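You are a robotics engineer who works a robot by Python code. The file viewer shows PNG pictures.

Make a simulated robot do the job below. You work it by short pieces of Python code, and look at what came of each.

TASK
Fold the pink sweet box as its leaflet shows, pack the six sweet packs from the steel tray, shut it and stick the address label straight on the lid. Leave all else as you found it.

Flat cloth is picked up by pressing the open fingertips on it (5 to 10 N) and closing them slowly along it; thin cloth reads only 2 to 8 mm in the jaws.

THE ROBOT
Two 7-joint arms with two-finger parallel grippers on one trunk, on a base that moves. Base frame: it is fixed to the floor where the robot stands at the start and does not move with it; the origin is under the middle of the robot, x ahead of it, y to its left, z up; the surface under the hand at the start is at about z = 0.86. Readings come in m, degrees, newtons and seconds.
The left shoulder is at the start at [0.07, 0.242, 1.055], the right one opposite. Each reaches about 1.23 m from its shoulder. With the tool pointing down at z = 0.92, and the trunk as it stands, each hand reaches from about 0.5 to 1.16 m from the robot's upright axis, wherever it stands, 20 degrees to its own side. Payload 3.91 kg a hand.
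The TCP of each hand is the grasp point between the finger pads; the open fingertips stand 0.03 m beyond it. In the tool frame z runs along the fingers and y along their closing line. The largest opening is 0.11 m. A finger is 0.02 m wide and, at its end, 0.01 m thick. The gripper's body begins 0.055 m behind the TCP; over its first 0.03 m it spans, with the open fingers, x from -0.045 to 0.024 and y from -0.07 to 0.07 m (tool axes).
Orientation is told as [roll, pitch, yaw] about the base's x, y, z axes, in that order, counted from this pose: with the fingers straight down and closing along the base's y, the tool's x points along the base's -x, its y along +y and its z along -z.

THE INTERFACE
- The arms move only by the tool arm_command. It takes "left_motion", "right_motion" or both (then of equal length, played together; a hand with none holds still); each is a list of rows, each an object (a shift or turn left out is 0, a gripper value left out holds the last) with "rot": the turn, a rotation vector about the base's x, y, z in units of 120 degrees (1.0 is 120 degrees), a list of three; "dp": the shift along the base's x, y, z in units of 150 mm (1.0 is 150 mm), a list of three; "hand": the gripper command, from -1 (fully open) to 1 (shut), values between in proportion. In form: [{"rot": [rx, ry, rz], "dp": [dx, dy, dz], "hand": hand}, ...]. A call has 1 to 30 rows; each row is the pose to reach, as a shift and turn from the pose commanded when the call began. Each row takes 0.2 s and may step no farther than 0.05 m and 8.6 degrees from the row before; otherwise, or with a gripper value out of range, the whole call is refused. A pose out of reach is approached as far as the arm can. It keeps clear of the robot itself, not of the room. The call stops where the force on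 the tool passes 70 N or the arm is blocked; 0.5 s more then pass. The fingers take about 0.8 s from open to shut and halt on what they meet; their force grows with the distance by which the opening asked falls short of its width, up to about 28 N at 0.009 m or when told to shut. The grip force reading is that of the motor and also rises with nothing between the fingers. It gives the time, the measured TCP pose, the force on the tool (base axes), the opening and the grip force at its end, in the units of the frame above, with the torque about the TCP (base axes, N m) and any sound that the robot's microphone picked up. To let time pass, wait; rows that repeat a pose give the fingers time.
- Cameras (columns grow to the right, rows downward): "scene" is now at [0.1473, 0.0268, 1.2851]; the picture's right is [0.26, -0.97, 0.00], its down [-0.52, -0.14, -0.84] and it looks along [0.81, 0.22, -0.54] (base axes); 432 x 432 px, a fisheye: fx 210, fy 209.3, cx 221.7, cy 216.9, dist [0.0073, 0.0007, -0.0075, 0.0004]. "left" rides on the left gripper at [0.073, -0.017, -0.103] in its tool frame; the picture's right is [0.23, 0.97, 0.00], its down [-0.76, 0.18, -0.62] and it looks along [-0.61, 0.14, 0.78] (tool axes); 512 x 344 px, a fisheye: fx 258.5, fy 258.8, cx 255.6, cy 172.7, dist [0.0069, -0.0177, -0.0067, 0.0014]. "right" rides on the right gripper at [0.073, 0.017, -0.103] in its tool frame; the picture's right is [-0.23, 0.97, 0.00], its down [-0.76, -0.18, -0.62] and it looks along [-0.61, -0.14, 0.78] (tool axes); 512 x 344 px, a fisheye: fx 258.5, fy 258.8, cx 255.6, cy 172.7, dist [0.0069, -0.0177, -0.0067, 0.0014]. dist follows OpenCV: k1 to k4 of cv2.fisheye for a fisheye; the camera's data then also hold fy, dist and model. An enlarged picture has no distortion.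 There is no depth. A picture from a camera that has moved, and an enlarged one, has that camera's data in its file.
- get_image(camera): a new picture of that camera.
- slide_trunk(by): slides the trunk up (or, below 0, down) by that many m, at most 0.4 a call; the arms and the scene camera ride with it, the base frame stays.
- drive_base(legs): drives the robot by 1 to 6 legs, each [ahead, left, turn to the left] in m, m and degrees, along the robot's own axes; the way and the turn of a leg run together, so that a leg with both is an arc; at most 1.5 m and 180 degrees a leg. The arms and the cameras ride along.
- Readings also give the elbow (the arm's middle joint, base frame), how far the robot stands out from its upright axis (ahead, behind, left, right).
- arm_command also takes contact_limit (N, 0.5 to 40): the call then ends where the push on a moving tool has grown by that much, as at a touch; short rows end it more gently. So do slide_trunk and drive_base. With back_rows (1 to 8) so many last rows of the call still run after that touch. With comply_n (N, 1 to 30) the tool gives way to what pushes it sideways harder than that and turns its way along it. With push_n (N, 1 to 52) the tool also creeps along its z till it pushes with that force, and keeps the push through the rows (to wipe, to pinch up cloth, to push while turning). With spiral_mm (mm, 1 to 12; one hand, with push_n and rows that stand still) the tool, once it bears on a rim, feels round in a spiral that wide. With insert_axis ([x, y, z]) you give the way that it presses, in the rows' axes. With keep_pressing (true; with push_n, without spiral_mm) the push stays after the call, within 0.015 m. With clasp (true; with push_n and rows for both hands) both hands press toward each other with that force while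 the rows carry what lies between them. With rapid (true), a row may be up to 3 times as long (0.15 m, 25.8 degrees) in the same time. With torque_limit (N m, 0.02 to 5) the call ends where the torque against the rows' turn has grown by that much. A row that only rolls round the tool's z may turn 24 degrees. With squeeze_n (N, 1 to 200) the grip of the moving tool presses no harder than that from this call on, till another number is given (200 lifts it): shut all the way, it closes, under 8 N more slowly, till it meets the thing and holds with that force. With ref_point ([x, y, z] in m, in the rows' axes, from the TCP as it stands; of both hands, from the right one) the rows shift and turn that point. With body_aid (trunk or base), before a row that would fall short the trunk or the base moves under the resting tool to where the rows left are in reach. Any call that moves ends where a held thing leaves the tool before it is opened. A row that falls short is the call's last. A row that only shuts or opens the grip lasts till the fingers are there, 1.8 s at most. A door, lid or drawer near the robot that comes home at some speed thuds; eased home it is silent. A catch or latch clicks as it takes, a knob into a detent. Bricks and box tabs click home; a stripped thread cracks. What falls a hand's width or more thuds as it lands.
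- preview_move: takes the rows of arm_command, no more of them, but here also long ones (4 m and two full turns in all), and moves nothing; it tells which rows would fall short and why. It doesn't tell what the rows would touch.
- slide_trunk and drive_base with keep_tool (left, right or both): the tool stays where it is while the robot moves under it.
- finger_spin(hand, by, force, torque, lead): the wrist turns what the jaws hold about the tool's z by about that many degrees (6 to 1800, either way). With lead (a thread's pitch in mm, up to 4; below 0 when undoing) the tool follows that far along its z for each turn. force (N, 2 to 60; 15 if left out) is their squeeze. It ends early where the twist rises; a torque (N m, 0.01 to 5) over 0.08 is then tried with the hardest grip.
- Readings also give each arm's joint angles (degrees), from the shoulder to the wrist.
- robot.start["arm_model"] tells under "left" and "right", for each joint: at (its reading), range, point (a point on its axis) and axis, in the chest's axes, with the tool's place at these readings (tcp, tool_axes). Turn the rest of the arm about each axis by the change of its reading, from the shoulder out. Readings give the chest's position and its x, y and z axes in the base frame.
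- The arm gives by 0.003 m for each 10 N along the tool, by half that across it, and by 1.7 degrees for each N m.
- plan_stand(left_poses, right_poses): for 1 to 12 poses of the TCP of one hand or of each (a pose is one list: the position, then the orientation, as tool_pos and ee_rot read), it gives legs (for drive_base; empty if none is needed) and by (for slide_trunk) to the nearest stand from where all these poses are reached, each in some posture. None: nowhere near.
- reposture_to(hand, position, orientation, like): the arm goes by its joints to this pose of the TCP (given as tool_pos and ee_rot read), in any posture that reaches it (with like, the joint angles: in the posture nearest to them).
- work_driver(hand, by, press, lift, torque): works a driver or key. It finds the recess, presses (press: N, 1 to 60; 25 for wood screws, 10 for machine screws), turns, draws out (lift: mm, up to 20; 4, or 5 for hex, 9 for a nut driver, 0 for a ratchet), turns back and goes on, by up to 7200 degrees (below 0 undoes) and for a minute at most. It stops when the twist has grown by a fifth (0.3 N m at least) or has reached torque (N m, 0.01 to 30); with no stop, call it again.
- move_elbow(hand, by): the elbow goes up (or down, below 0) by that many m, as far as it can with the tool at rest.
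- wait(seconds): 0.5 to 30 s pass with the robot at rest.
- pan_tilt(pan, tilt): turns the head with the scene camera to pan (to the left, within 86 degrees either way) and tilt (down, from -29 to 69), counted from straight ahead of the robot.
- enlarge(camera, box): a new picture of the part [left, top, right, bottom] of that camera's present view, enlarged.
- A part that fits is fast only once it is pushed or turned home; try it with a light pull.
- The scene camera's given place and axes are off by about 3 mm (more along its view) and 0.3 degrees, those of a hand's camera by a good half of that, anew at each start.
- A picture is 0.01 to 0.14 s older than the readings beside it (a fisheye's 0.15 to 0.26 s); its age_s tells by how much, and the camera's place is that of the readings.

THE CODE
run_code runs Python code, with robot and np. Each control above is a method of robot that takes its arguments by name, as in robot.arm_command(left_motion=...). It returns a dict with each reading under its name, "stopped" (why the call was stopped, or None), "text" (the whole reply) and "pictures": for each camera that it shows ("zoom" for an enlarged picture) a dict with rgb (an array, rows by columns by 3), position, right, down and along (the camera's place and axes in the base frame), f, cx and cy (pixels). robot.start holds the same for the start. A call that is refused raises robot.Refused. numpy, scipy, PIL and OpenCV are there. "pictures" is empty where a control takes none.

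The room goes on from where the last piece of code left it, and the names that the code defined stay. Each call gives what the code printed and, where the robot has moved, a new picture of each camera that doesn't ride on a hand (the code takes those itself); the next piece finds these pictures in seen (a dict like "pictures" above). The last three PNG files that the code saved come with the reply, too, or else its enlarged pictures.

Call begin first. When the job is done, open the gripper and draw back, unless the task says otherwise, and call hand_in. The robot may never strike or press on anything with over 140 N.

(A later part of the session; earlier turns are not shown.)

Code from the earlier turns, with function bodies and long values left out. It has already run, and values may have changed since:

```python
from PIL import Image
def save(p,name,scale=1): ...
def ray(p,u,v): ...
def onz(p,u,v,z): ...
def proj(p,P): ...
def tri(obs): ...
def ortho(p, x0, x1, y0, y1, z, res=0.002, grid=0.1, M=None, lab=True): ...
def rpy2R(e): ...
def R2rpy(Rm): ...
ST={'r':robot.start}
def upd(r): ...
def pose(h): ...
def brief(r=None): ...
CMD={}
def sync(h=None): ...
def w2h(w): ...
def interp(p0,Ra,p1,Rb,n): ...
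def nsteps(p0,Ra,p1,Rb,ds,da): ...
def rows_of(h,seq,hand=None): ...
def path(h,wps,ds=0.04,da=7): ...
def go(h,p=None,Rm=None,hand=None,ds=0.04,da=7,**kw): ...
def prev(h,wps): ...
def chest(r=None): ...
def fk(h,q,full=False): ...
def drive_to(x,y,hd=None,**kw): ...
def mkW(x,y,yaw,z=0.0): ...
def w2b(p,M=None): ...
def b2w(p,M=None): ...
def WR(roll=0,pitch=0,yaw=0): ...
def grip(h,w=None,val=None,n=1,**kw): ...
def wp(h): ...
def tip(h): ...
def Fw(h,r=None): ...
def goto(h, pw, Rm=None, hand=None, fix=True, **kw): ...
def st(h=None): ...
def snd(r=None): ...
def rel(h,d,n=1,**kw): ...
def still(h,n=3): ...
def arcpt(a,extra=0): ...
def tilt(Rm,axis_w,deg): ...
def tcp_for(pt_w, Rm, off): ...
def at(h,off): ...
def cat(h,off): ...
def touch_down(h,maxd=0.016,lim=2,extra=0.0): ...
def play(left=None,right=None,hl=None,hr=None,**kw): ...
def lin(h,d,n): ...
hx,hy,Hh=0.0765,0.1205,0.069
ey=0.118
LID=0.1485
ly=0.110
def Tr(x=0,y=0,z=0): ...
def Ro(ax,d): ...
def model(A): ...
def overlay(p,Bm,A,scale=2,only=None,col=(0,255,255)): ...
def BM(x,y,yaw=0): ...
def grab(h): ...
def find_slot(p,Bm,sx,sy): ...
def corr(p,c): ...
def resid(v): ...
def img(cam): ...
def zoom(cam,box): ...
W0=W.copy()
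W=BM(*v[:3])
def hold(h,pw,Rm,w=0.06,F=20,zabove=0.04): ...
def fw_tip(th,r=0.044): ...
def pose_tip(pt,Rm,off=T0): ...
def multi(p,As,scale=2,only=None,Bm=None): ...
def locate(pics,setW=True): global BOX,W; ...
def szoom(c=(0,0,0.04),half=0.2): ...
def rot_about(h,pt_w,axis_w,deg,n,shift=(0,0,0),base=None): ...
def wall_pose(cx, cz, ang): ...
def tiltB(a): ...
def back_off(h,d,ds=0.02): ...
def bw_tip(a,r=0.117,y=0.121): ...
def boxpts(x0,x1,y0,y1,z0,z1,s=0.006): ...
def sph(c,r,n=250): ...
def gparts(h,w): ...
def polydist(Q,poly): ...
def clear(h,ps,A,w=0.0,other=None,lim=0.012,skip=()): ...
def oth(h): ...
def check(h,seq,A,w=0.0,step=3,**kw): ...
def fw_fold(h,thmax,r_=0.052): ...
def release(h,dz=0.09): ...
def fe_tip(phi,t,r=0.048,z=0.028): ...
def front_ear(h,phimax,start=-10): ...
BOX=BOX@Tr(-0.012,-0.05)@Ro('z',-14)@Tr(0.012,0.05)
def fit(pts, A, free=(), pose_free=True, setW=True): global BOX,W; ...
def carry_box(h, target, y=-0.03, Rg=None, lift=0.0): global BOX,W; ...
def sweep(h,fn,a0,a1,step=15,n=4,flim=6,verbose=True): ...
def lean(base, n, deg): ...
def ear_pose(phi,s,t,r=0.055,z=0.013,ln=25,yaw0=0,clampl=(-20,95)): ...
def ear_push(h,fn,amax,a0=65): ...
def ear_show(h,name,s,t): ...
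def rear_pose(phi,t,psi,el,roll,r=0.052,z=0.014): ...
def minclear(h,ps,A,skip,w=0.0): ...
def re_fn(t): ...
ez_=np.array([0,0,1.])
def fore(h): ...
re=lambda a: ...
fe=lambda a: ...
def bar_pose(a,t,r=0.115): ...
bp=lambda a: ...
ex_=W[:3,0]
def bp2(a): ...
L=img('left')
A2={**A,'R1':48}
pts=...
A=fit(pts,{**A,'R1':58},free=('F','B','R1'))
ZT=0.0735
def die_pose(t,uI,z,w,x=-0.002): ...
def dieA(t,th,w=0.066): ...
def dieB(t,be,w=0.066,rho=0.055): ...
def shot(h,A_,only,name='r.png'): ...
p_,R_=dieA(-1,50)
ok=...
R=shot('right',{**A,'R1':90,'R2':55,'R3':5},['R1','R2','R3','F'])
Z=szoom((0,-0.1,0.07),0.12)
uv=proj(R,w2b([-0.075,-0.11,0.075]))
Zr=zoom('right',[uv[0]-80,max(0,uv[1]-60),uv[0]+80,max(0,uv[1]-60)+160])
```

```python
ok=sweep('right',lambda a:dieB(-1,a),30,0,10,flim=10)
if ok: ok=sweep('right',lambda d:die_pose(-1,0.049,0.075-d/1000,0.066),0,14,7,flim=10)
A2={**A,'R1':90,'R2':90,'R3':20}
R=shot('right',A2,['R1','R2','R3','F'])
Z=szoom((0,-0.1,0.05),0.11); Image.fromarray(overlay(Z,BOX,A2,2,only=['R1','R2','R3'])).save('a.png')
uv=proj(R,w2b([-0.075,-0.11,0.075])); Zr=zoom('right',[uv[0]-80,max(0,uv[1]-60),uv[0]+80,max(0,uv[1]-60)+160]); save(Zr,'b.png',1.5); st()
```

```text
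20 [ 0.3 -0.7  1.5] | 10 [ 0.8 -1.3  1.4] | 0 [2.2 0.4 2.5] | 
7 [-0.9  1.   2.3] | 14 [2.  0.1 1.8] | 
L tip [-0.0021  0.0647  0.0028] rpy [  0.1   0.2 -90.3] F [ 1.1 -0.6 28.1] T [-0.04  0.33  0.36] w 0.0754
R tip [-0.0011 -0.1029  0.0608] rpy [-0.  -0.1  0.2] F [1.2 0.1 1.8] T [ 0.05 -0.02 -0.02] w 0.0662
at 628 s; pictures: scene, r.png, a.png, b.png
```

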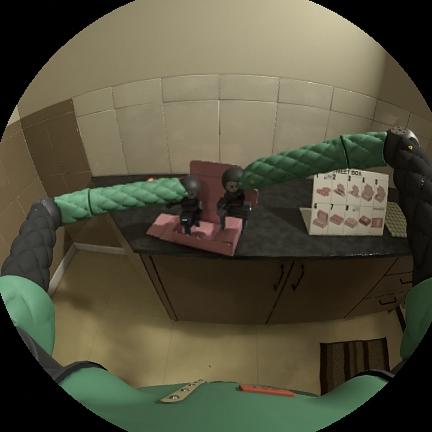

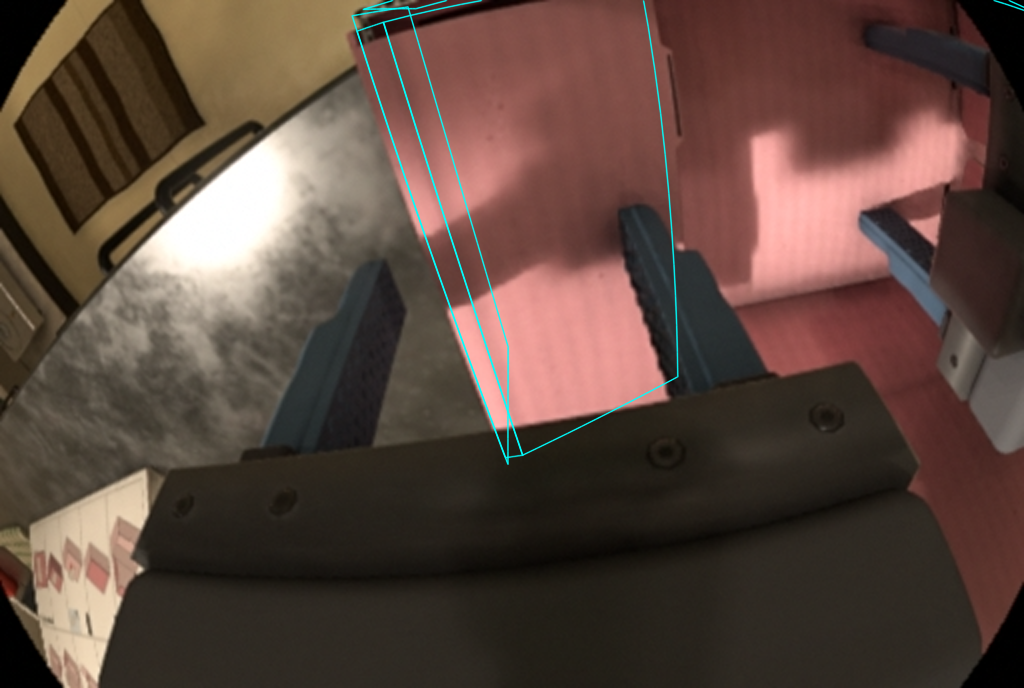

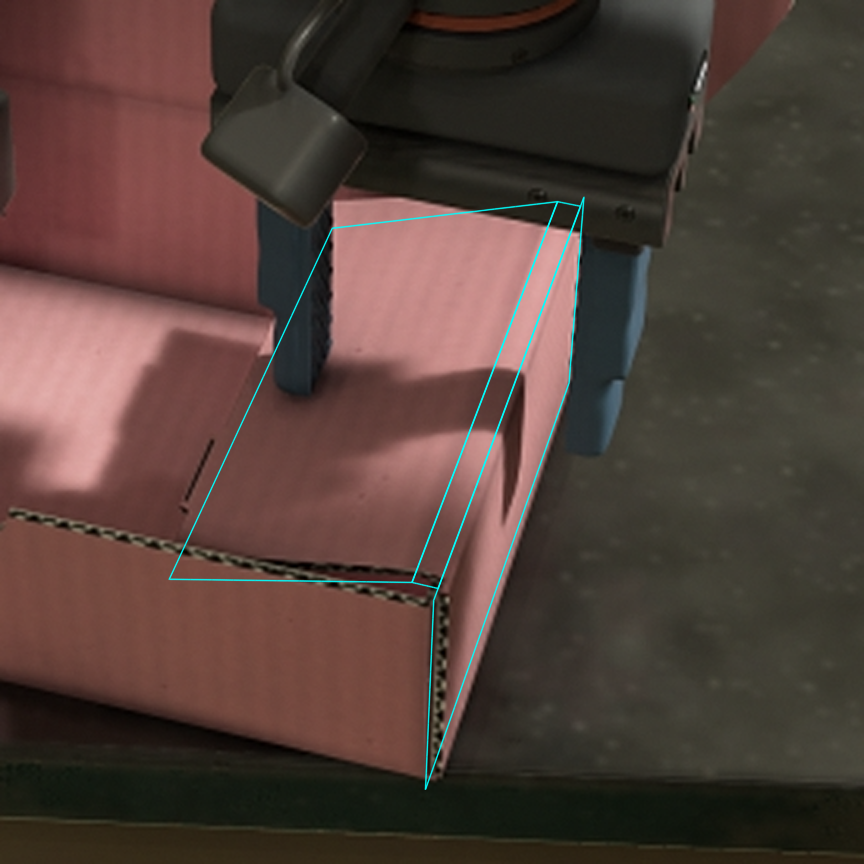

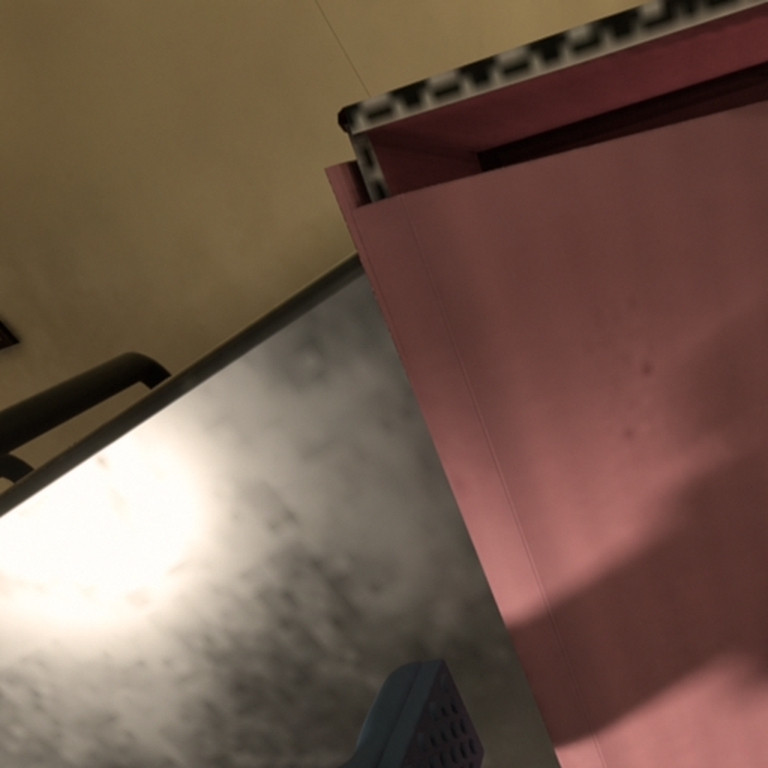

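```python
def die_to(h,t,uI,z,w,n=4):
    p,Rm=die_pose(t,uI,z,w); p0,Ra=CMD[h]; w0=ST['r'][h+'_width']
    seq=[(p0+(p-p0)*(i+1)/n,Rm,w2h(w)) for i in range(n)]; seq+=[seq[-1]]*2
    r=play(**{h:seq}); print('uI',uI,'z',z,'w',r[h+'_width'],'g',r[h+'_grip_force'],'F',Fw(h).round(1)); return r
for uI,z,w in [(0.049,0.058,0.054),(0.049,0.048,0.054),(0.049,0.040,0.054),(0.043,0.033,0.048),(0.036,0.027,0.041),(0.028,0.022,0.033)]:
    r=die_to('right',-1,uI,z,w,n=3)
    if r['stopped'] or np.linalg.norm(Fw('right'))>12: break
A2={**A,'R1':90,'R2':90,'R3':68}
R=shot('right',A2,['R1','R2','R3','F'])
Z=szoom((0,-0.1,0.04),0.11); Image.fromarray(overlay(Z,BOX,A2,2,only=['R1','R2','R3'])).save('a.png')
uv=proj(R,w2b([-0.04,-0.10,0.01])); Zr=zoom('right',[uv[0]-80,max(0,uv[1]-80),uv[0]+80,max(0,uv[1]-80)+160]); save(Zr,'b.png',1.5); st()
```

```text
uI 0.049 z 0.058 w 0.0542 g 0.1 F [ 0.4 -0.3  1.2]
uI 0.049 z 0.048 w 0.0542 g 0.6 F [-0.2  0.3  1.9]
uI 0.049 z 0.04 w 0.0542 g 0.3 F [-0.8  1.   1.7]
uI 0.043 z 0.033 w 0.0482 g 0.2 F [-0.4  0.2  2.2]
uI 0.036 z 0.027 w 0.0411 g 1.8 F [-0.1  2.4 -0.6]
uI 0.028 z 0.022 w 0.033 g 1.2 F [0.2 1.7 2.5]
L tip [-0.0021  0.0647  0.0028] rpy [  0.1   0.2 -90.3] F [-0.2 -0.4 28.7] T [-0.06  0.33  0.35] w 0.0754
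R tip [-0.0006 -0.1091  0.0226] rpy [ 0.  -0.2  0. ] F [1.2 1.9 2.2] T [ 0.04 -0.05 -0.02] w 0.033
at 636 s; pictures: scene, r.png, a.png, b.png
```

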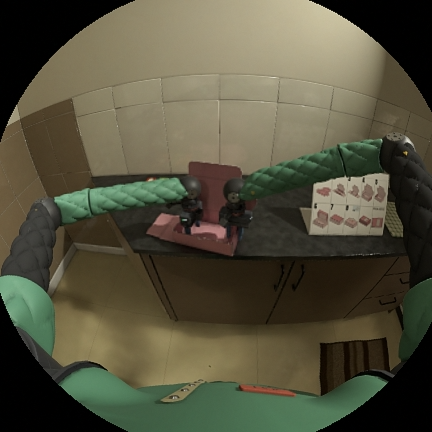

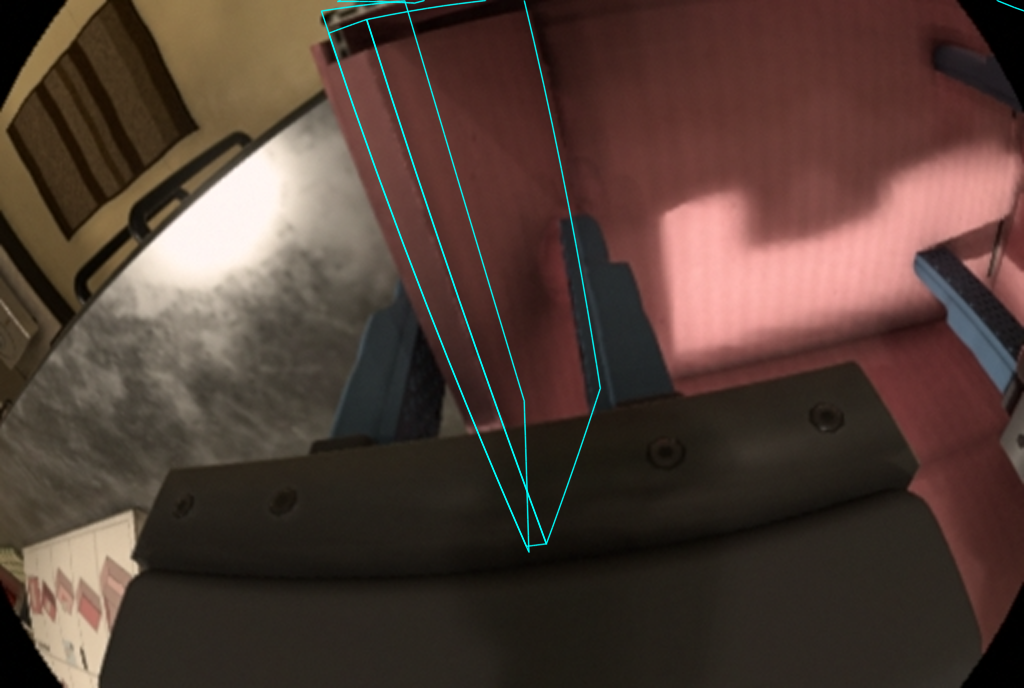

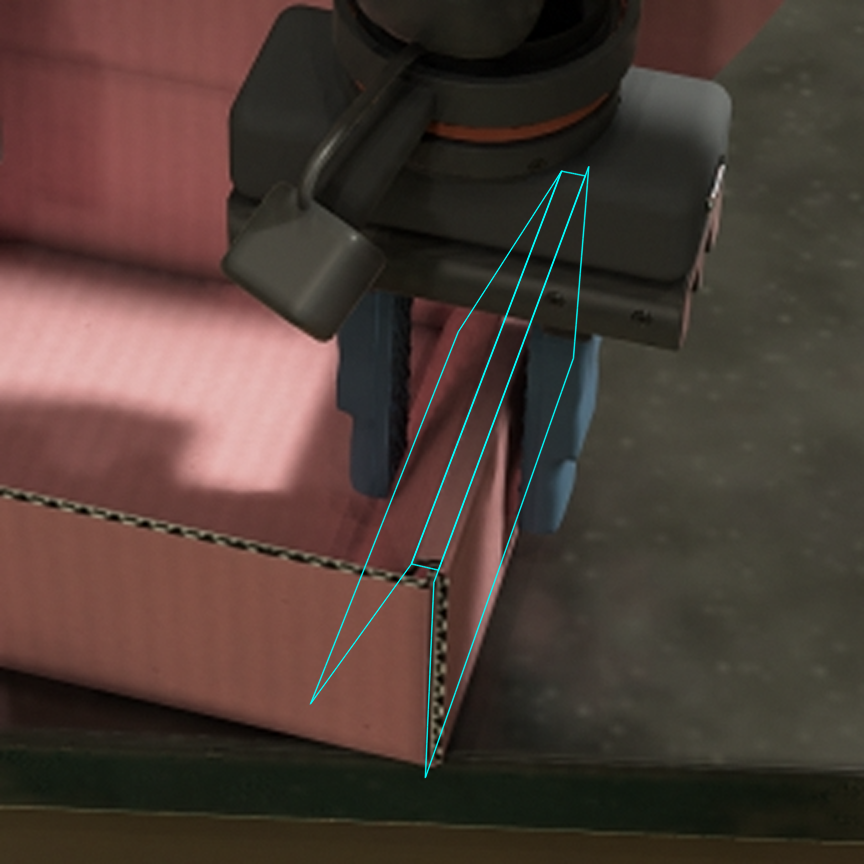

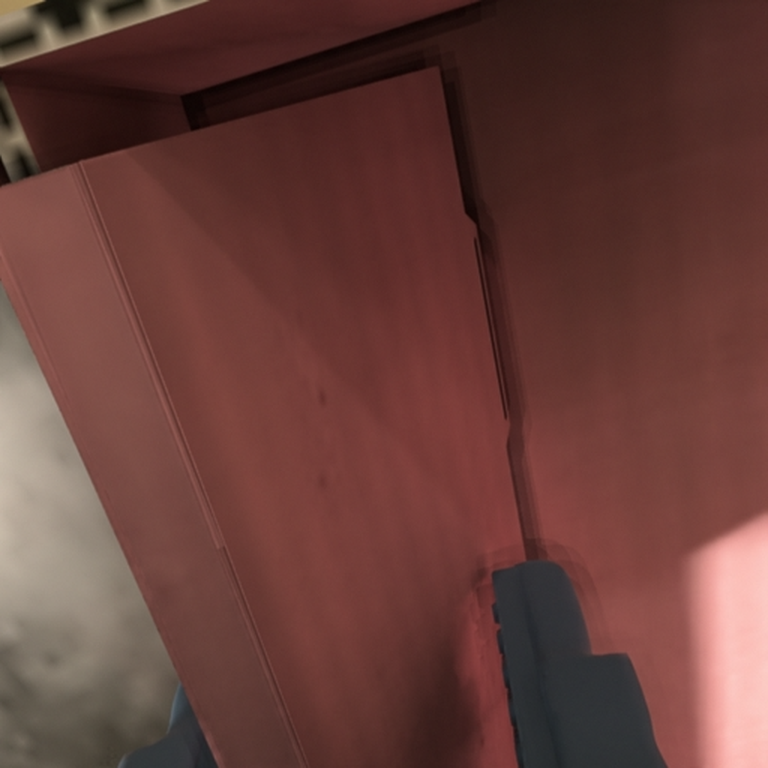

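```python
for uI,z,w in [(0.0215,0.018,0.026),(0.0155,0.016,0.019),(0.0105,0.016,0.013),(0.0065,0.016,0.007)]:
    r=die_to('right',-1,uI,z,w,n=3)
    if r['stopped'] or np.linalg.norm(Fw('right'))>12: break
print(r['text'][-400:])
A2={**A,'R1':90,'R2':90,'R3':90}
R=shot('right',A2,['R1','R2','R3','F'])
Z=szoom((0,-0.1,0.04),0.11); Image.fromarray(overlay(Z,BOX,A2,2,only=['R1','R2','R3'])).save('a.png')
uv=proj(R,w2b([-0.04,-0.10,0.01])); Zr=zoom('right',[uv[0]-80,max(0,uv[1]-80),uv[0]+80,max(0,uv[1]-80)+160]); save(Zr,'b.png',1.5); st()
```

```text
uI 0.0215 z 0.018 w 0.0275 g 2.4 F [-0.6  5.3  6.3]
uI 0.0155 z 0.016 w 0.0243 g 15.7 F [-0.6  6.4 10.2]
59.8, -89.6]
right_elbow: [0.3784, 0.3934, 1.3456]
right joints allow a turn about the tool's z of: [270.0, -80.0]
trunk travel left (down, up): [-0.7, 0.24]
robot x, y, heading: [-0.2401, 0.7432, 7.4]
stands out: [0.821, 0.27, 0.66, 0.52]
chest position: [-0.2329, 0.7475, 1.2558]
chest axes: [[0.9915, 0.1301, -0.0075], [-0.1301, 0.9915, -0.0012], [0.0073, 0.0021, 1.0]]
head pan, tilt: [3.0, 40.0]
L tip [-0.0021  0.0647  0.0028] rpy [  0.1   0.1 -90.3] F [ 2.8 -0.5 28.7] T [-0.08  0.26  0.29] w 0.0754
R tip [-0.0009 -0.1113  0.0212] rpy [1.1 0.1 0.2] F [-2.2  5.9  9.5] T [0.43 0.31 0.41] w 0.0242
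at 639 s; pictures: scene, r.png, a.png, b.png
```

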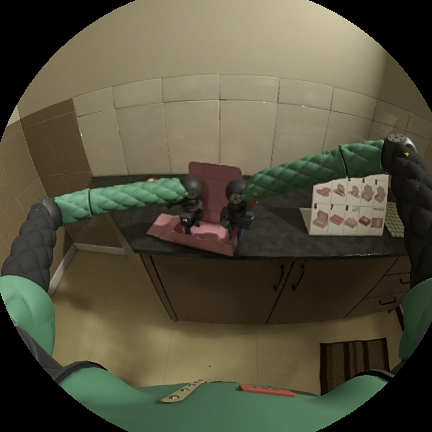

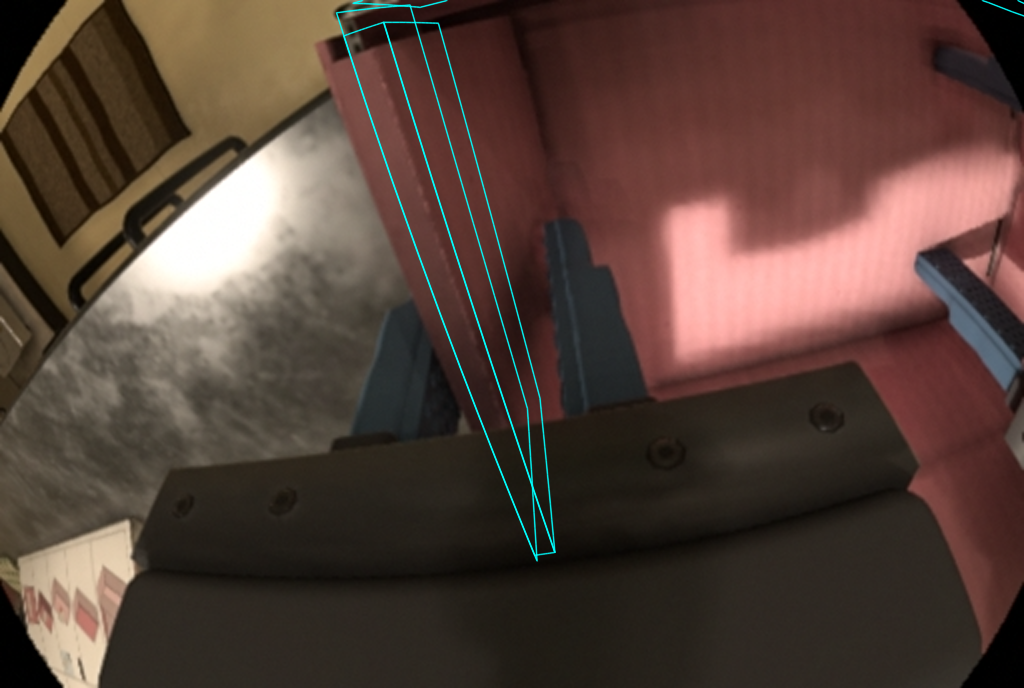

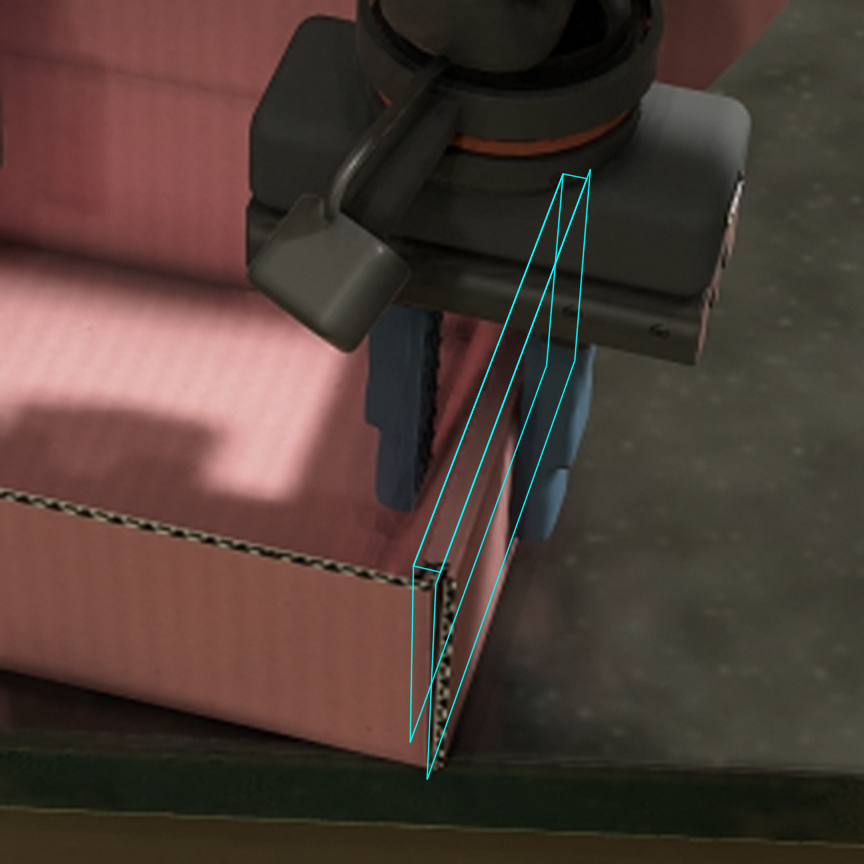

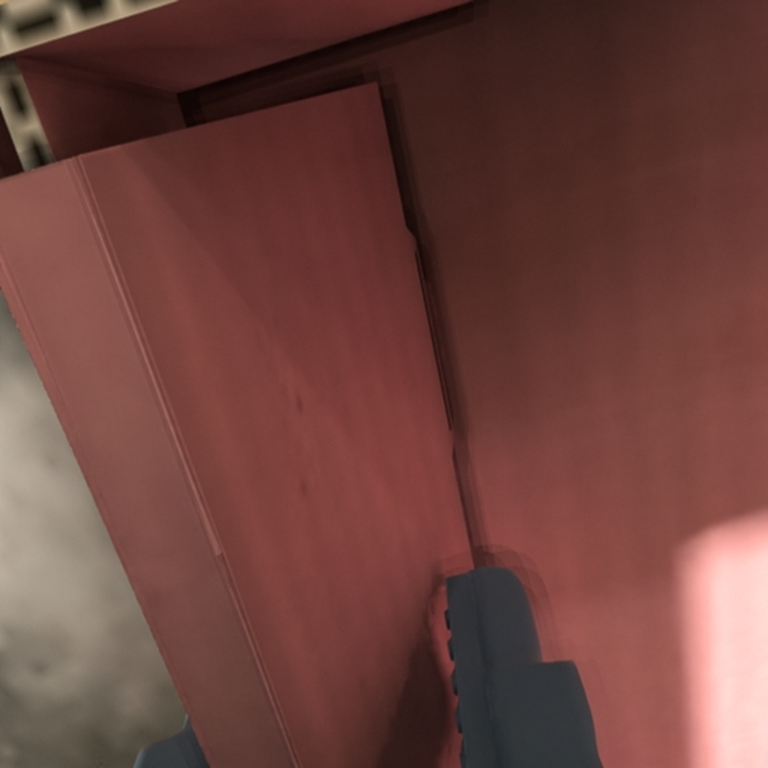

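```python
def nullF(h,tgt=(0,0,0),it=4,tol=1.5,kz=0.0003,kxy=0.00015):
    for i in range(it):
        still(h,3); F=Fw(h)-np.array(tgt)
        if np.abs(F).max()<tol: break
        rel(h,np.clip(F*np.array([kxy,kxy,kz]),-0.003,0.003))
    print('F',Fw(h).round(1),'w',ST['r'][h+'_width'],'g',ST['r'][h+'_grip_force'],'tip',tip(h).round(4))
nullF('right',(0,0,-1.5))
r=grip('right',w=0.013,n=3); print(r['right_width'],r['right_grip_force'],Fw('right').round(1)); nullF('right',(0,0,-1.5),it=3)
R=shot('right',A2,['R1','R2','R3','F'])
uv=proj(R,w2b([-0.04,-0.10,0.01])); Zr=zoom('right',[uv[0]-80,max(0,uv[1]-80),uv[0]+80,max(0,uv[1]-80)+160]); save(Zr,'b.png',1.5); st()
```

```text
F [ 0.4  2.6 -1.1] w 0.023 g 12.3 tip [-0.0012 -0.1105  0.02  ]
0.0192 14.9 [-3.7 -2.3  0.3]
F [ 0.6 -0.3  0. ] w 0.0184 g 16.0 tip [-0.0009 -0.1119  0.0225]
L tip [-0.0022  0.0646  0.0028] rpy [  0.1   0.1 -90.4] F [ 0.1 -0.9 29.5] T [-0.04  0.33  0.26] w 0.0754
R tip [-0.0009 -0.1122  0.0225] rpy [0.4 0.1 0. ] F [ 0.4 -0.8 -0.9] T [ 0.31 -0.32  0.09] w 0.0183
at 649 s; pictures: scene, r.png, b.png
```

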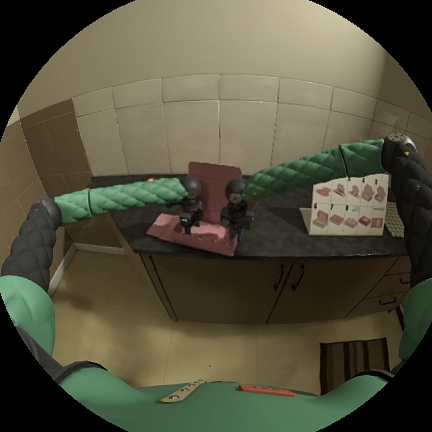

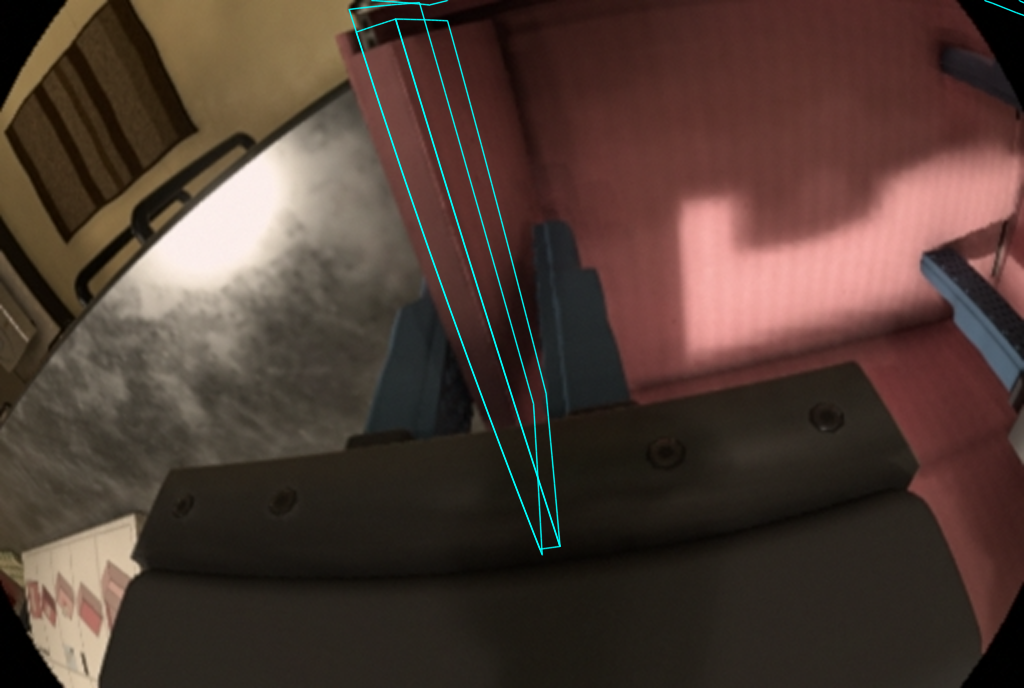

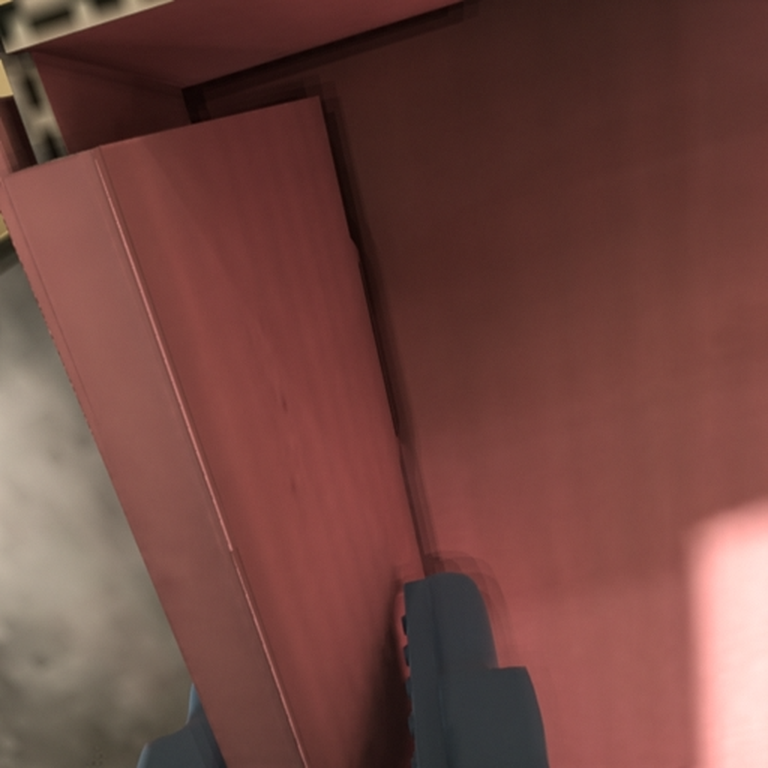

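```python
for w in (0.008,0.003):
    w0=ST['r']['right_width']; p,Rm=CMD['right']
    r=play(right=[(p-W[:3,1]*0.0018*(i+1)/2,Rm,w2h(w)) for i in range(2)]+[(p-W[:3,1]*0.0018,Rm,w2h(w))]*2)
    print(r['right_width'],r['right_grip_force'],Fw('right').round(1)); nullF('right',(0,0,0),it=3)
    if ST['r']['right_width']<0.0105: break
R=shot('right',A2,['R1','R2','R3','F'])
uv=proj(R,w2b([-0.04,-0.10,0.01])); Zr=zoom('right',[uv[0]-80,max(0,uv[1]-80),uv[0]+80,max(0,uv[1]-80)+160]); save(Zr,'b.png',1.5); st()
```

```text
0.0141 16.6 [-2.9 -1.7  0.1]
F [ 0.2 -0.6  0.3] w 0.0126 g 12.4 tip [-0.0023 -0.1163  0.0223]
0.0089 18.8 [ 1.3 -1.8 -0.5]
F [ 0.9 -0.5  0.2] w 0.0089 g 18.9 tip [-0.0019 -0.1175  0.0222]
L tip [-0.0021  0.0646  0.0028] rpy [  0.1   0.1 -90.5] F [ 1.5  0.2 29.2] T [-0.03  0.27  0.23] w 0.0754
R tip [-0.0019 -0.1175  0.0222] rpy [0.  0.  0.4] F [ 1.6 -1.4  0.8] T [0.01 0.1  0.16] w 0.0089
at 655 s; pictures: scene, r.png, b.png
```

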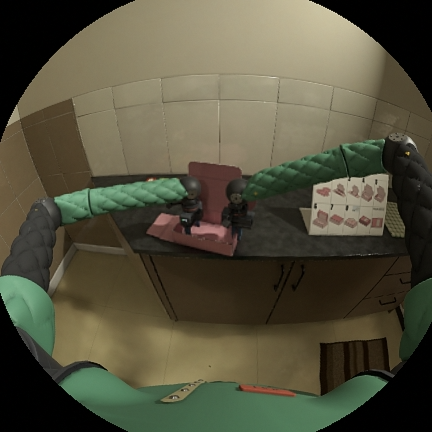

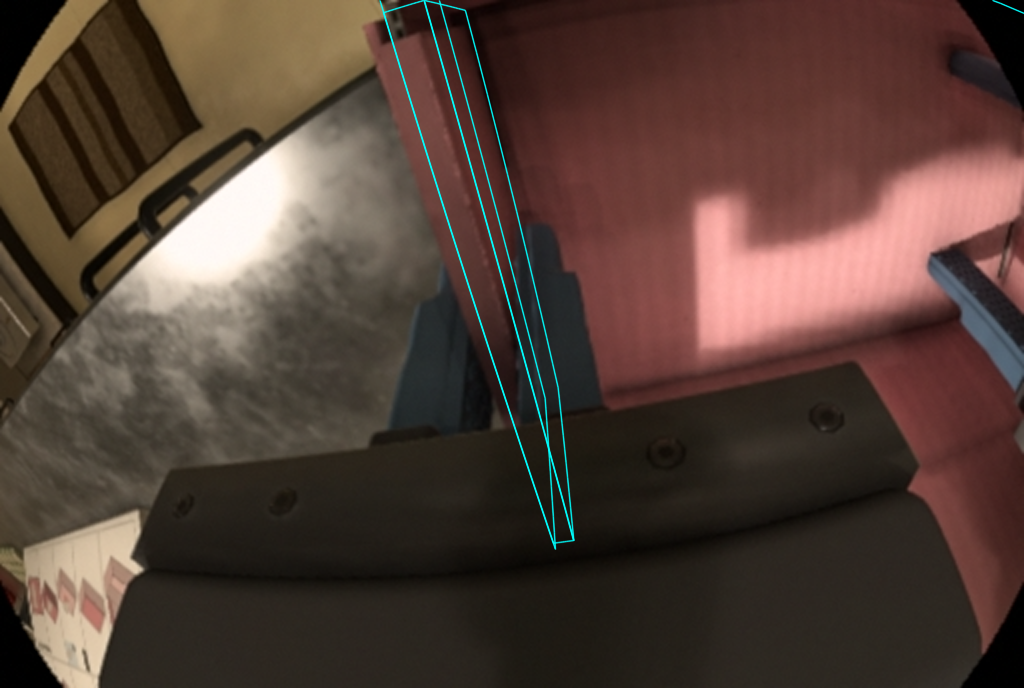

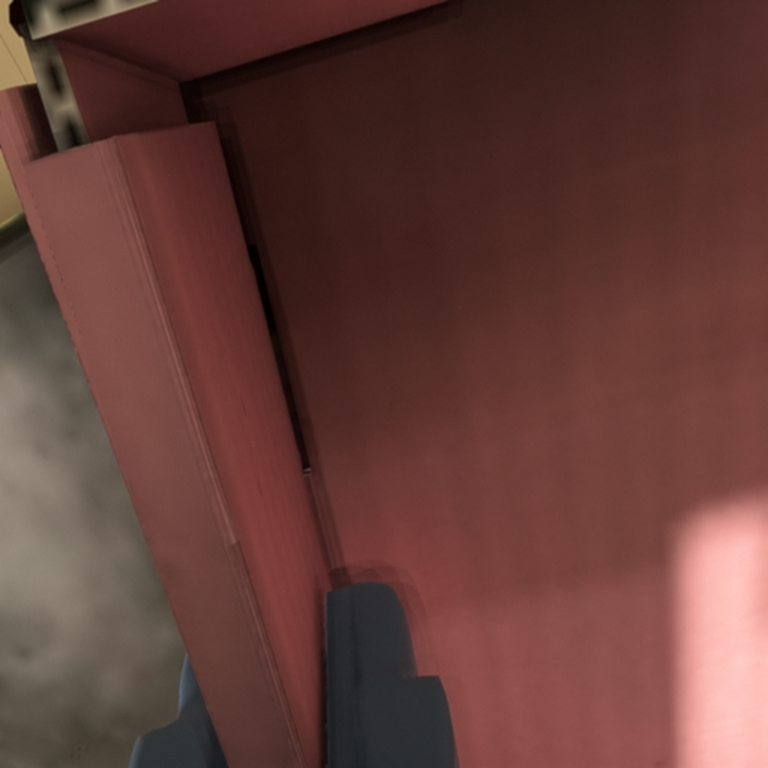

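```python
STD=set(ST['r'].keys())|set(robot.start.keys()); print(sorted(STD))
def snd(r=None):
    r=r or ST['r']
    ex=[l for l in r['text'].split('\n') if not any(l.startswith(k) for k in r.keys())]
    so={k:r[k] for k in r if k not in STD and 'joints allow' not in k}
    if ex or so: print('EXTRA',ex,so)
r=grip('right',val=1.0,n=3); print(r['right_width'],r['right_grip_force'])
for w in (0.012,0.02,0.04):
    r=grip('right',w=w,n=2); print(r['right_width'],r['right_grip_force'],Fw('right').round(1))
sync('right'); rel('right',[0,0,0.07],3); goto('right',[-0.02,-0.075,0.135],WR(0,0,0),hand=w2h(0.08),fix=False)
R=shot('right',A2,['R1','R2','R3','F'])
uv=proj(R,w2b([0,-0.115,0.02])); Zr=zoom('right',[uv[0]-90,max(0,uv[1]-100),uv[0]+90,max(0,uv[1]-100)+180]); save(Zr,'b.png',2)
Z=szoom((0,-0.1,0.04),0.11); save(Z,'a.png',2)
```

```text
['arm_model', 'chest axes', 'chest position', 'clock', 'head pan, tilt', 'left_contact_force', 'left_ee_rot', 'left_elbow', 'left_ft_torque', 'left_grip_force', 'left_joint angles', 'left_mean force', 'left_still pressing with', 'left_tool_pos', 'left_width', 'pictures', 'right_contact_force', 'right_ee_rot', 'right_elbow', 'right_ft_torque', 'right_grip_force', 'right_joint angles', 'right_mean force', 'right_tool_pos', 'right_width', 'robot x, y, heading', 'stands out', 'stopped', 'text', 'trunk travel left (down, up)']
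0.0089 18.9
0.0117 0.1 [-0.6  0.6 -0.3]
0.0202 0.1 [-0.   0.1  0.2]
0.0397 0.1 [ 1.1 -1.  -1.1]
at 660 s; pictures: scene, r.png, b.png, a.png
```

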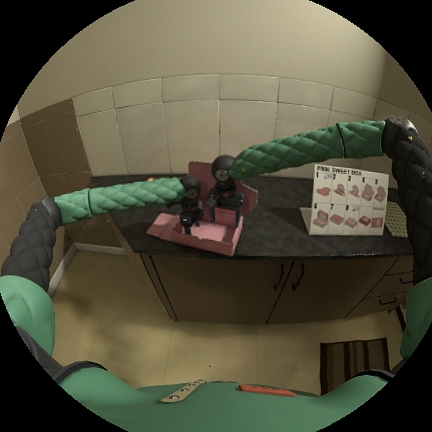

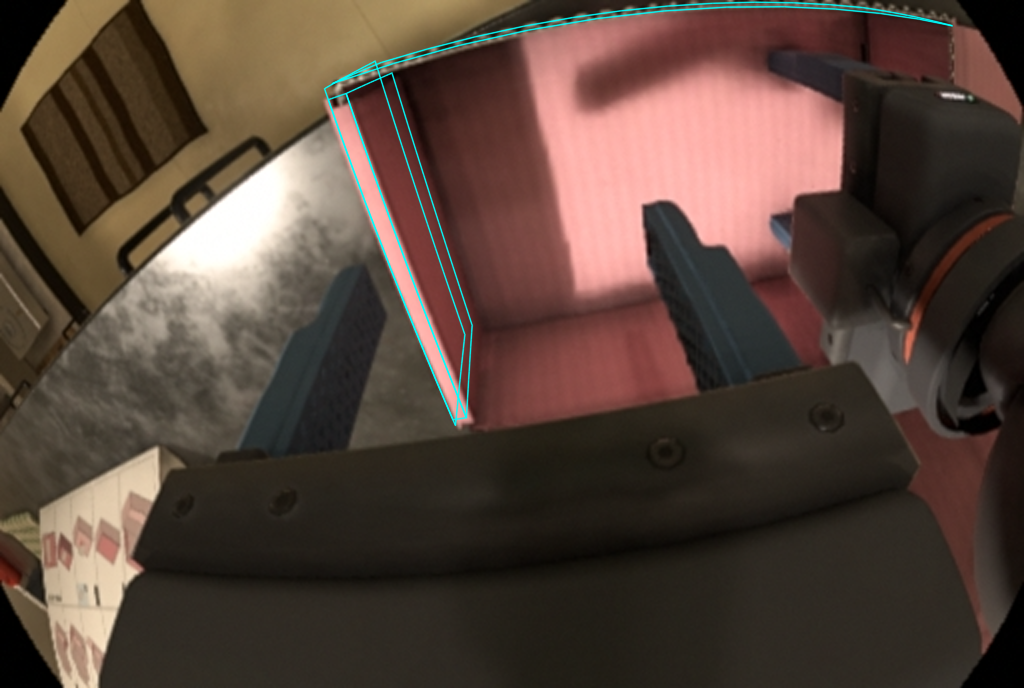

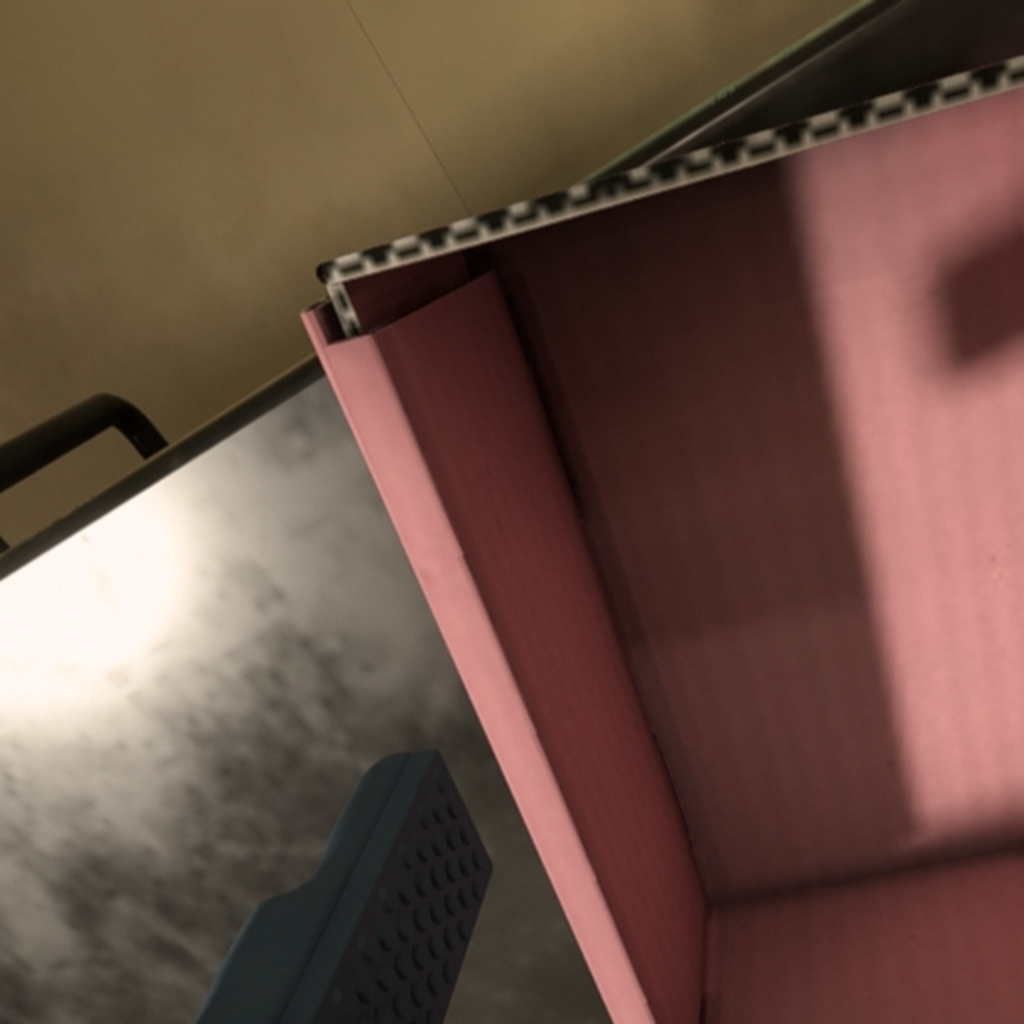

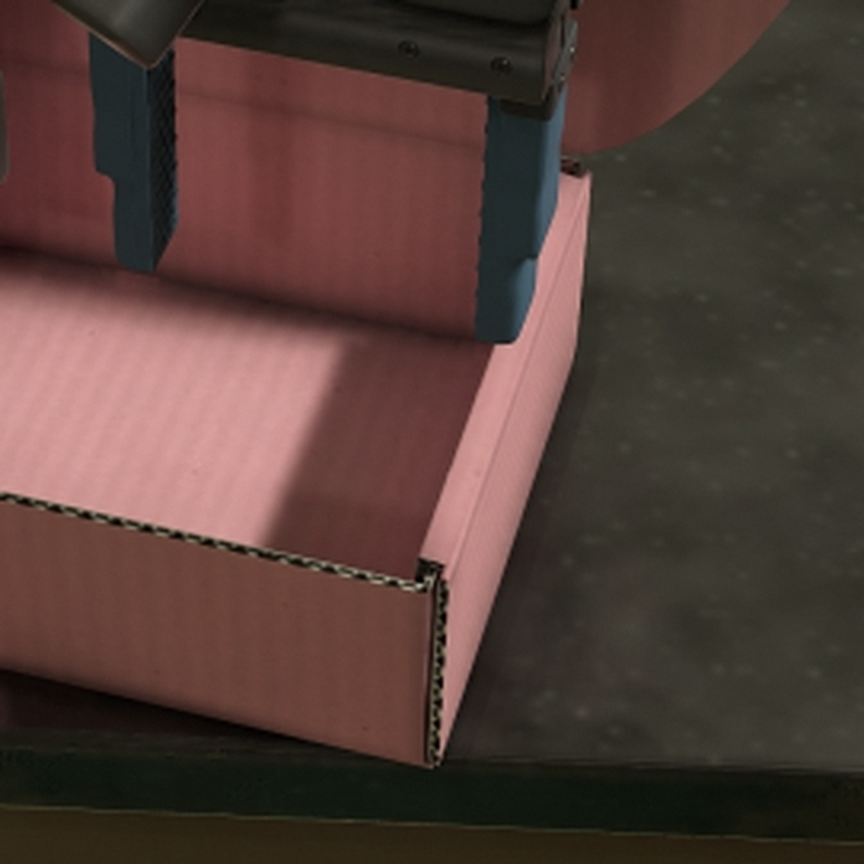

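```python
A.update(R1=90,R2=90,R3=90,eFR=90,eBR=90)
r=play(right=path('right',[(w2b([-0.06,-0.16,0.19]),WR(0,0,-60)),(w2b([-0.10,-0.20,0.2]),WR(0,0,-150))],da=8))
release('left',0.10)
carry_box('left',W0@Tr(-0.070,0.0)@Ro('z',15),y=0.03,Rg=WR(0,0,-90))
upd(robot.wait(seconds=0.5)); L=img('left'); Z=szoom((0.0,0.0,0.08),0.28); locate([L,Z])
goto('left',[-0.13,0.24,0.16],WR(0,-20,-20),hand=1.0,fix=False)
RY90=WR(0,0,90)
r=play(right=path('right',[(w2b([-0.07,-0.12,0.17]),WR(0,0,170)),(w2b([-0.02,-0.06,0.15]),RY90)],da=8),hr=w2h(0.075))
upd(robot.wait(seconds=0.5)); R=img('right'); L=img('left')
Image.fromarray(overlay(Z,BOX,A,2.5)).save('a.png'); Image.fromarray(overlay(R,BOX,A,2)).save('r.png'); Image.fromarray(overlay(L,BOX,A,2)).save('l.png'); brief()
```

```text
EXTRA [] {'heard': 'click, click'}
L tip [-0.0793  0.0309  0.0252] rpy [  2.2  -0.4 -90.1] F [1.1 0.2 1. ] T [-0.02 -0.03  0.05] w 0.003
L tip [-0.0715 -0.0596  0.025 ] rpy [  2.1  -0.1 -61. ] F [-0.9  1.4  3.7] T [-0.02  0.06 -0.15] w 0.003
locate n 2 shift [-1.  -1.4] yaw 0.03 res [0.3 0.2 0.3 0.2]
box in W0 [-0.0706 -0.0016  0.    ] yaw 15.03
L pos [0.2838 1.0623 1.0211] rot [ -0.2 -20.2   2.2] F [-0.9 -0.7 -0.1] w 0.0001 g 21.8 J [ 74  66 -80 141  63 -85  70] elb [-0.02  1.5   1.19]
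R pos [0.5007 0.8246 1.0113] rot [ 3.000e-01 -1.000e-01  1.126e+02] F [0.1 0.9 0.5] w 0.0748 g 0.1 J [ 115   21 -128  103  -71   59  144] elb [0.35 0.41 1.45]
base [-0.2401, 0.7432, 7.4] chest [-0.232  0.75   1.253] stopped None clock 685.2
at 685 s; pictures: scene, a.png, r.png, l.png
```

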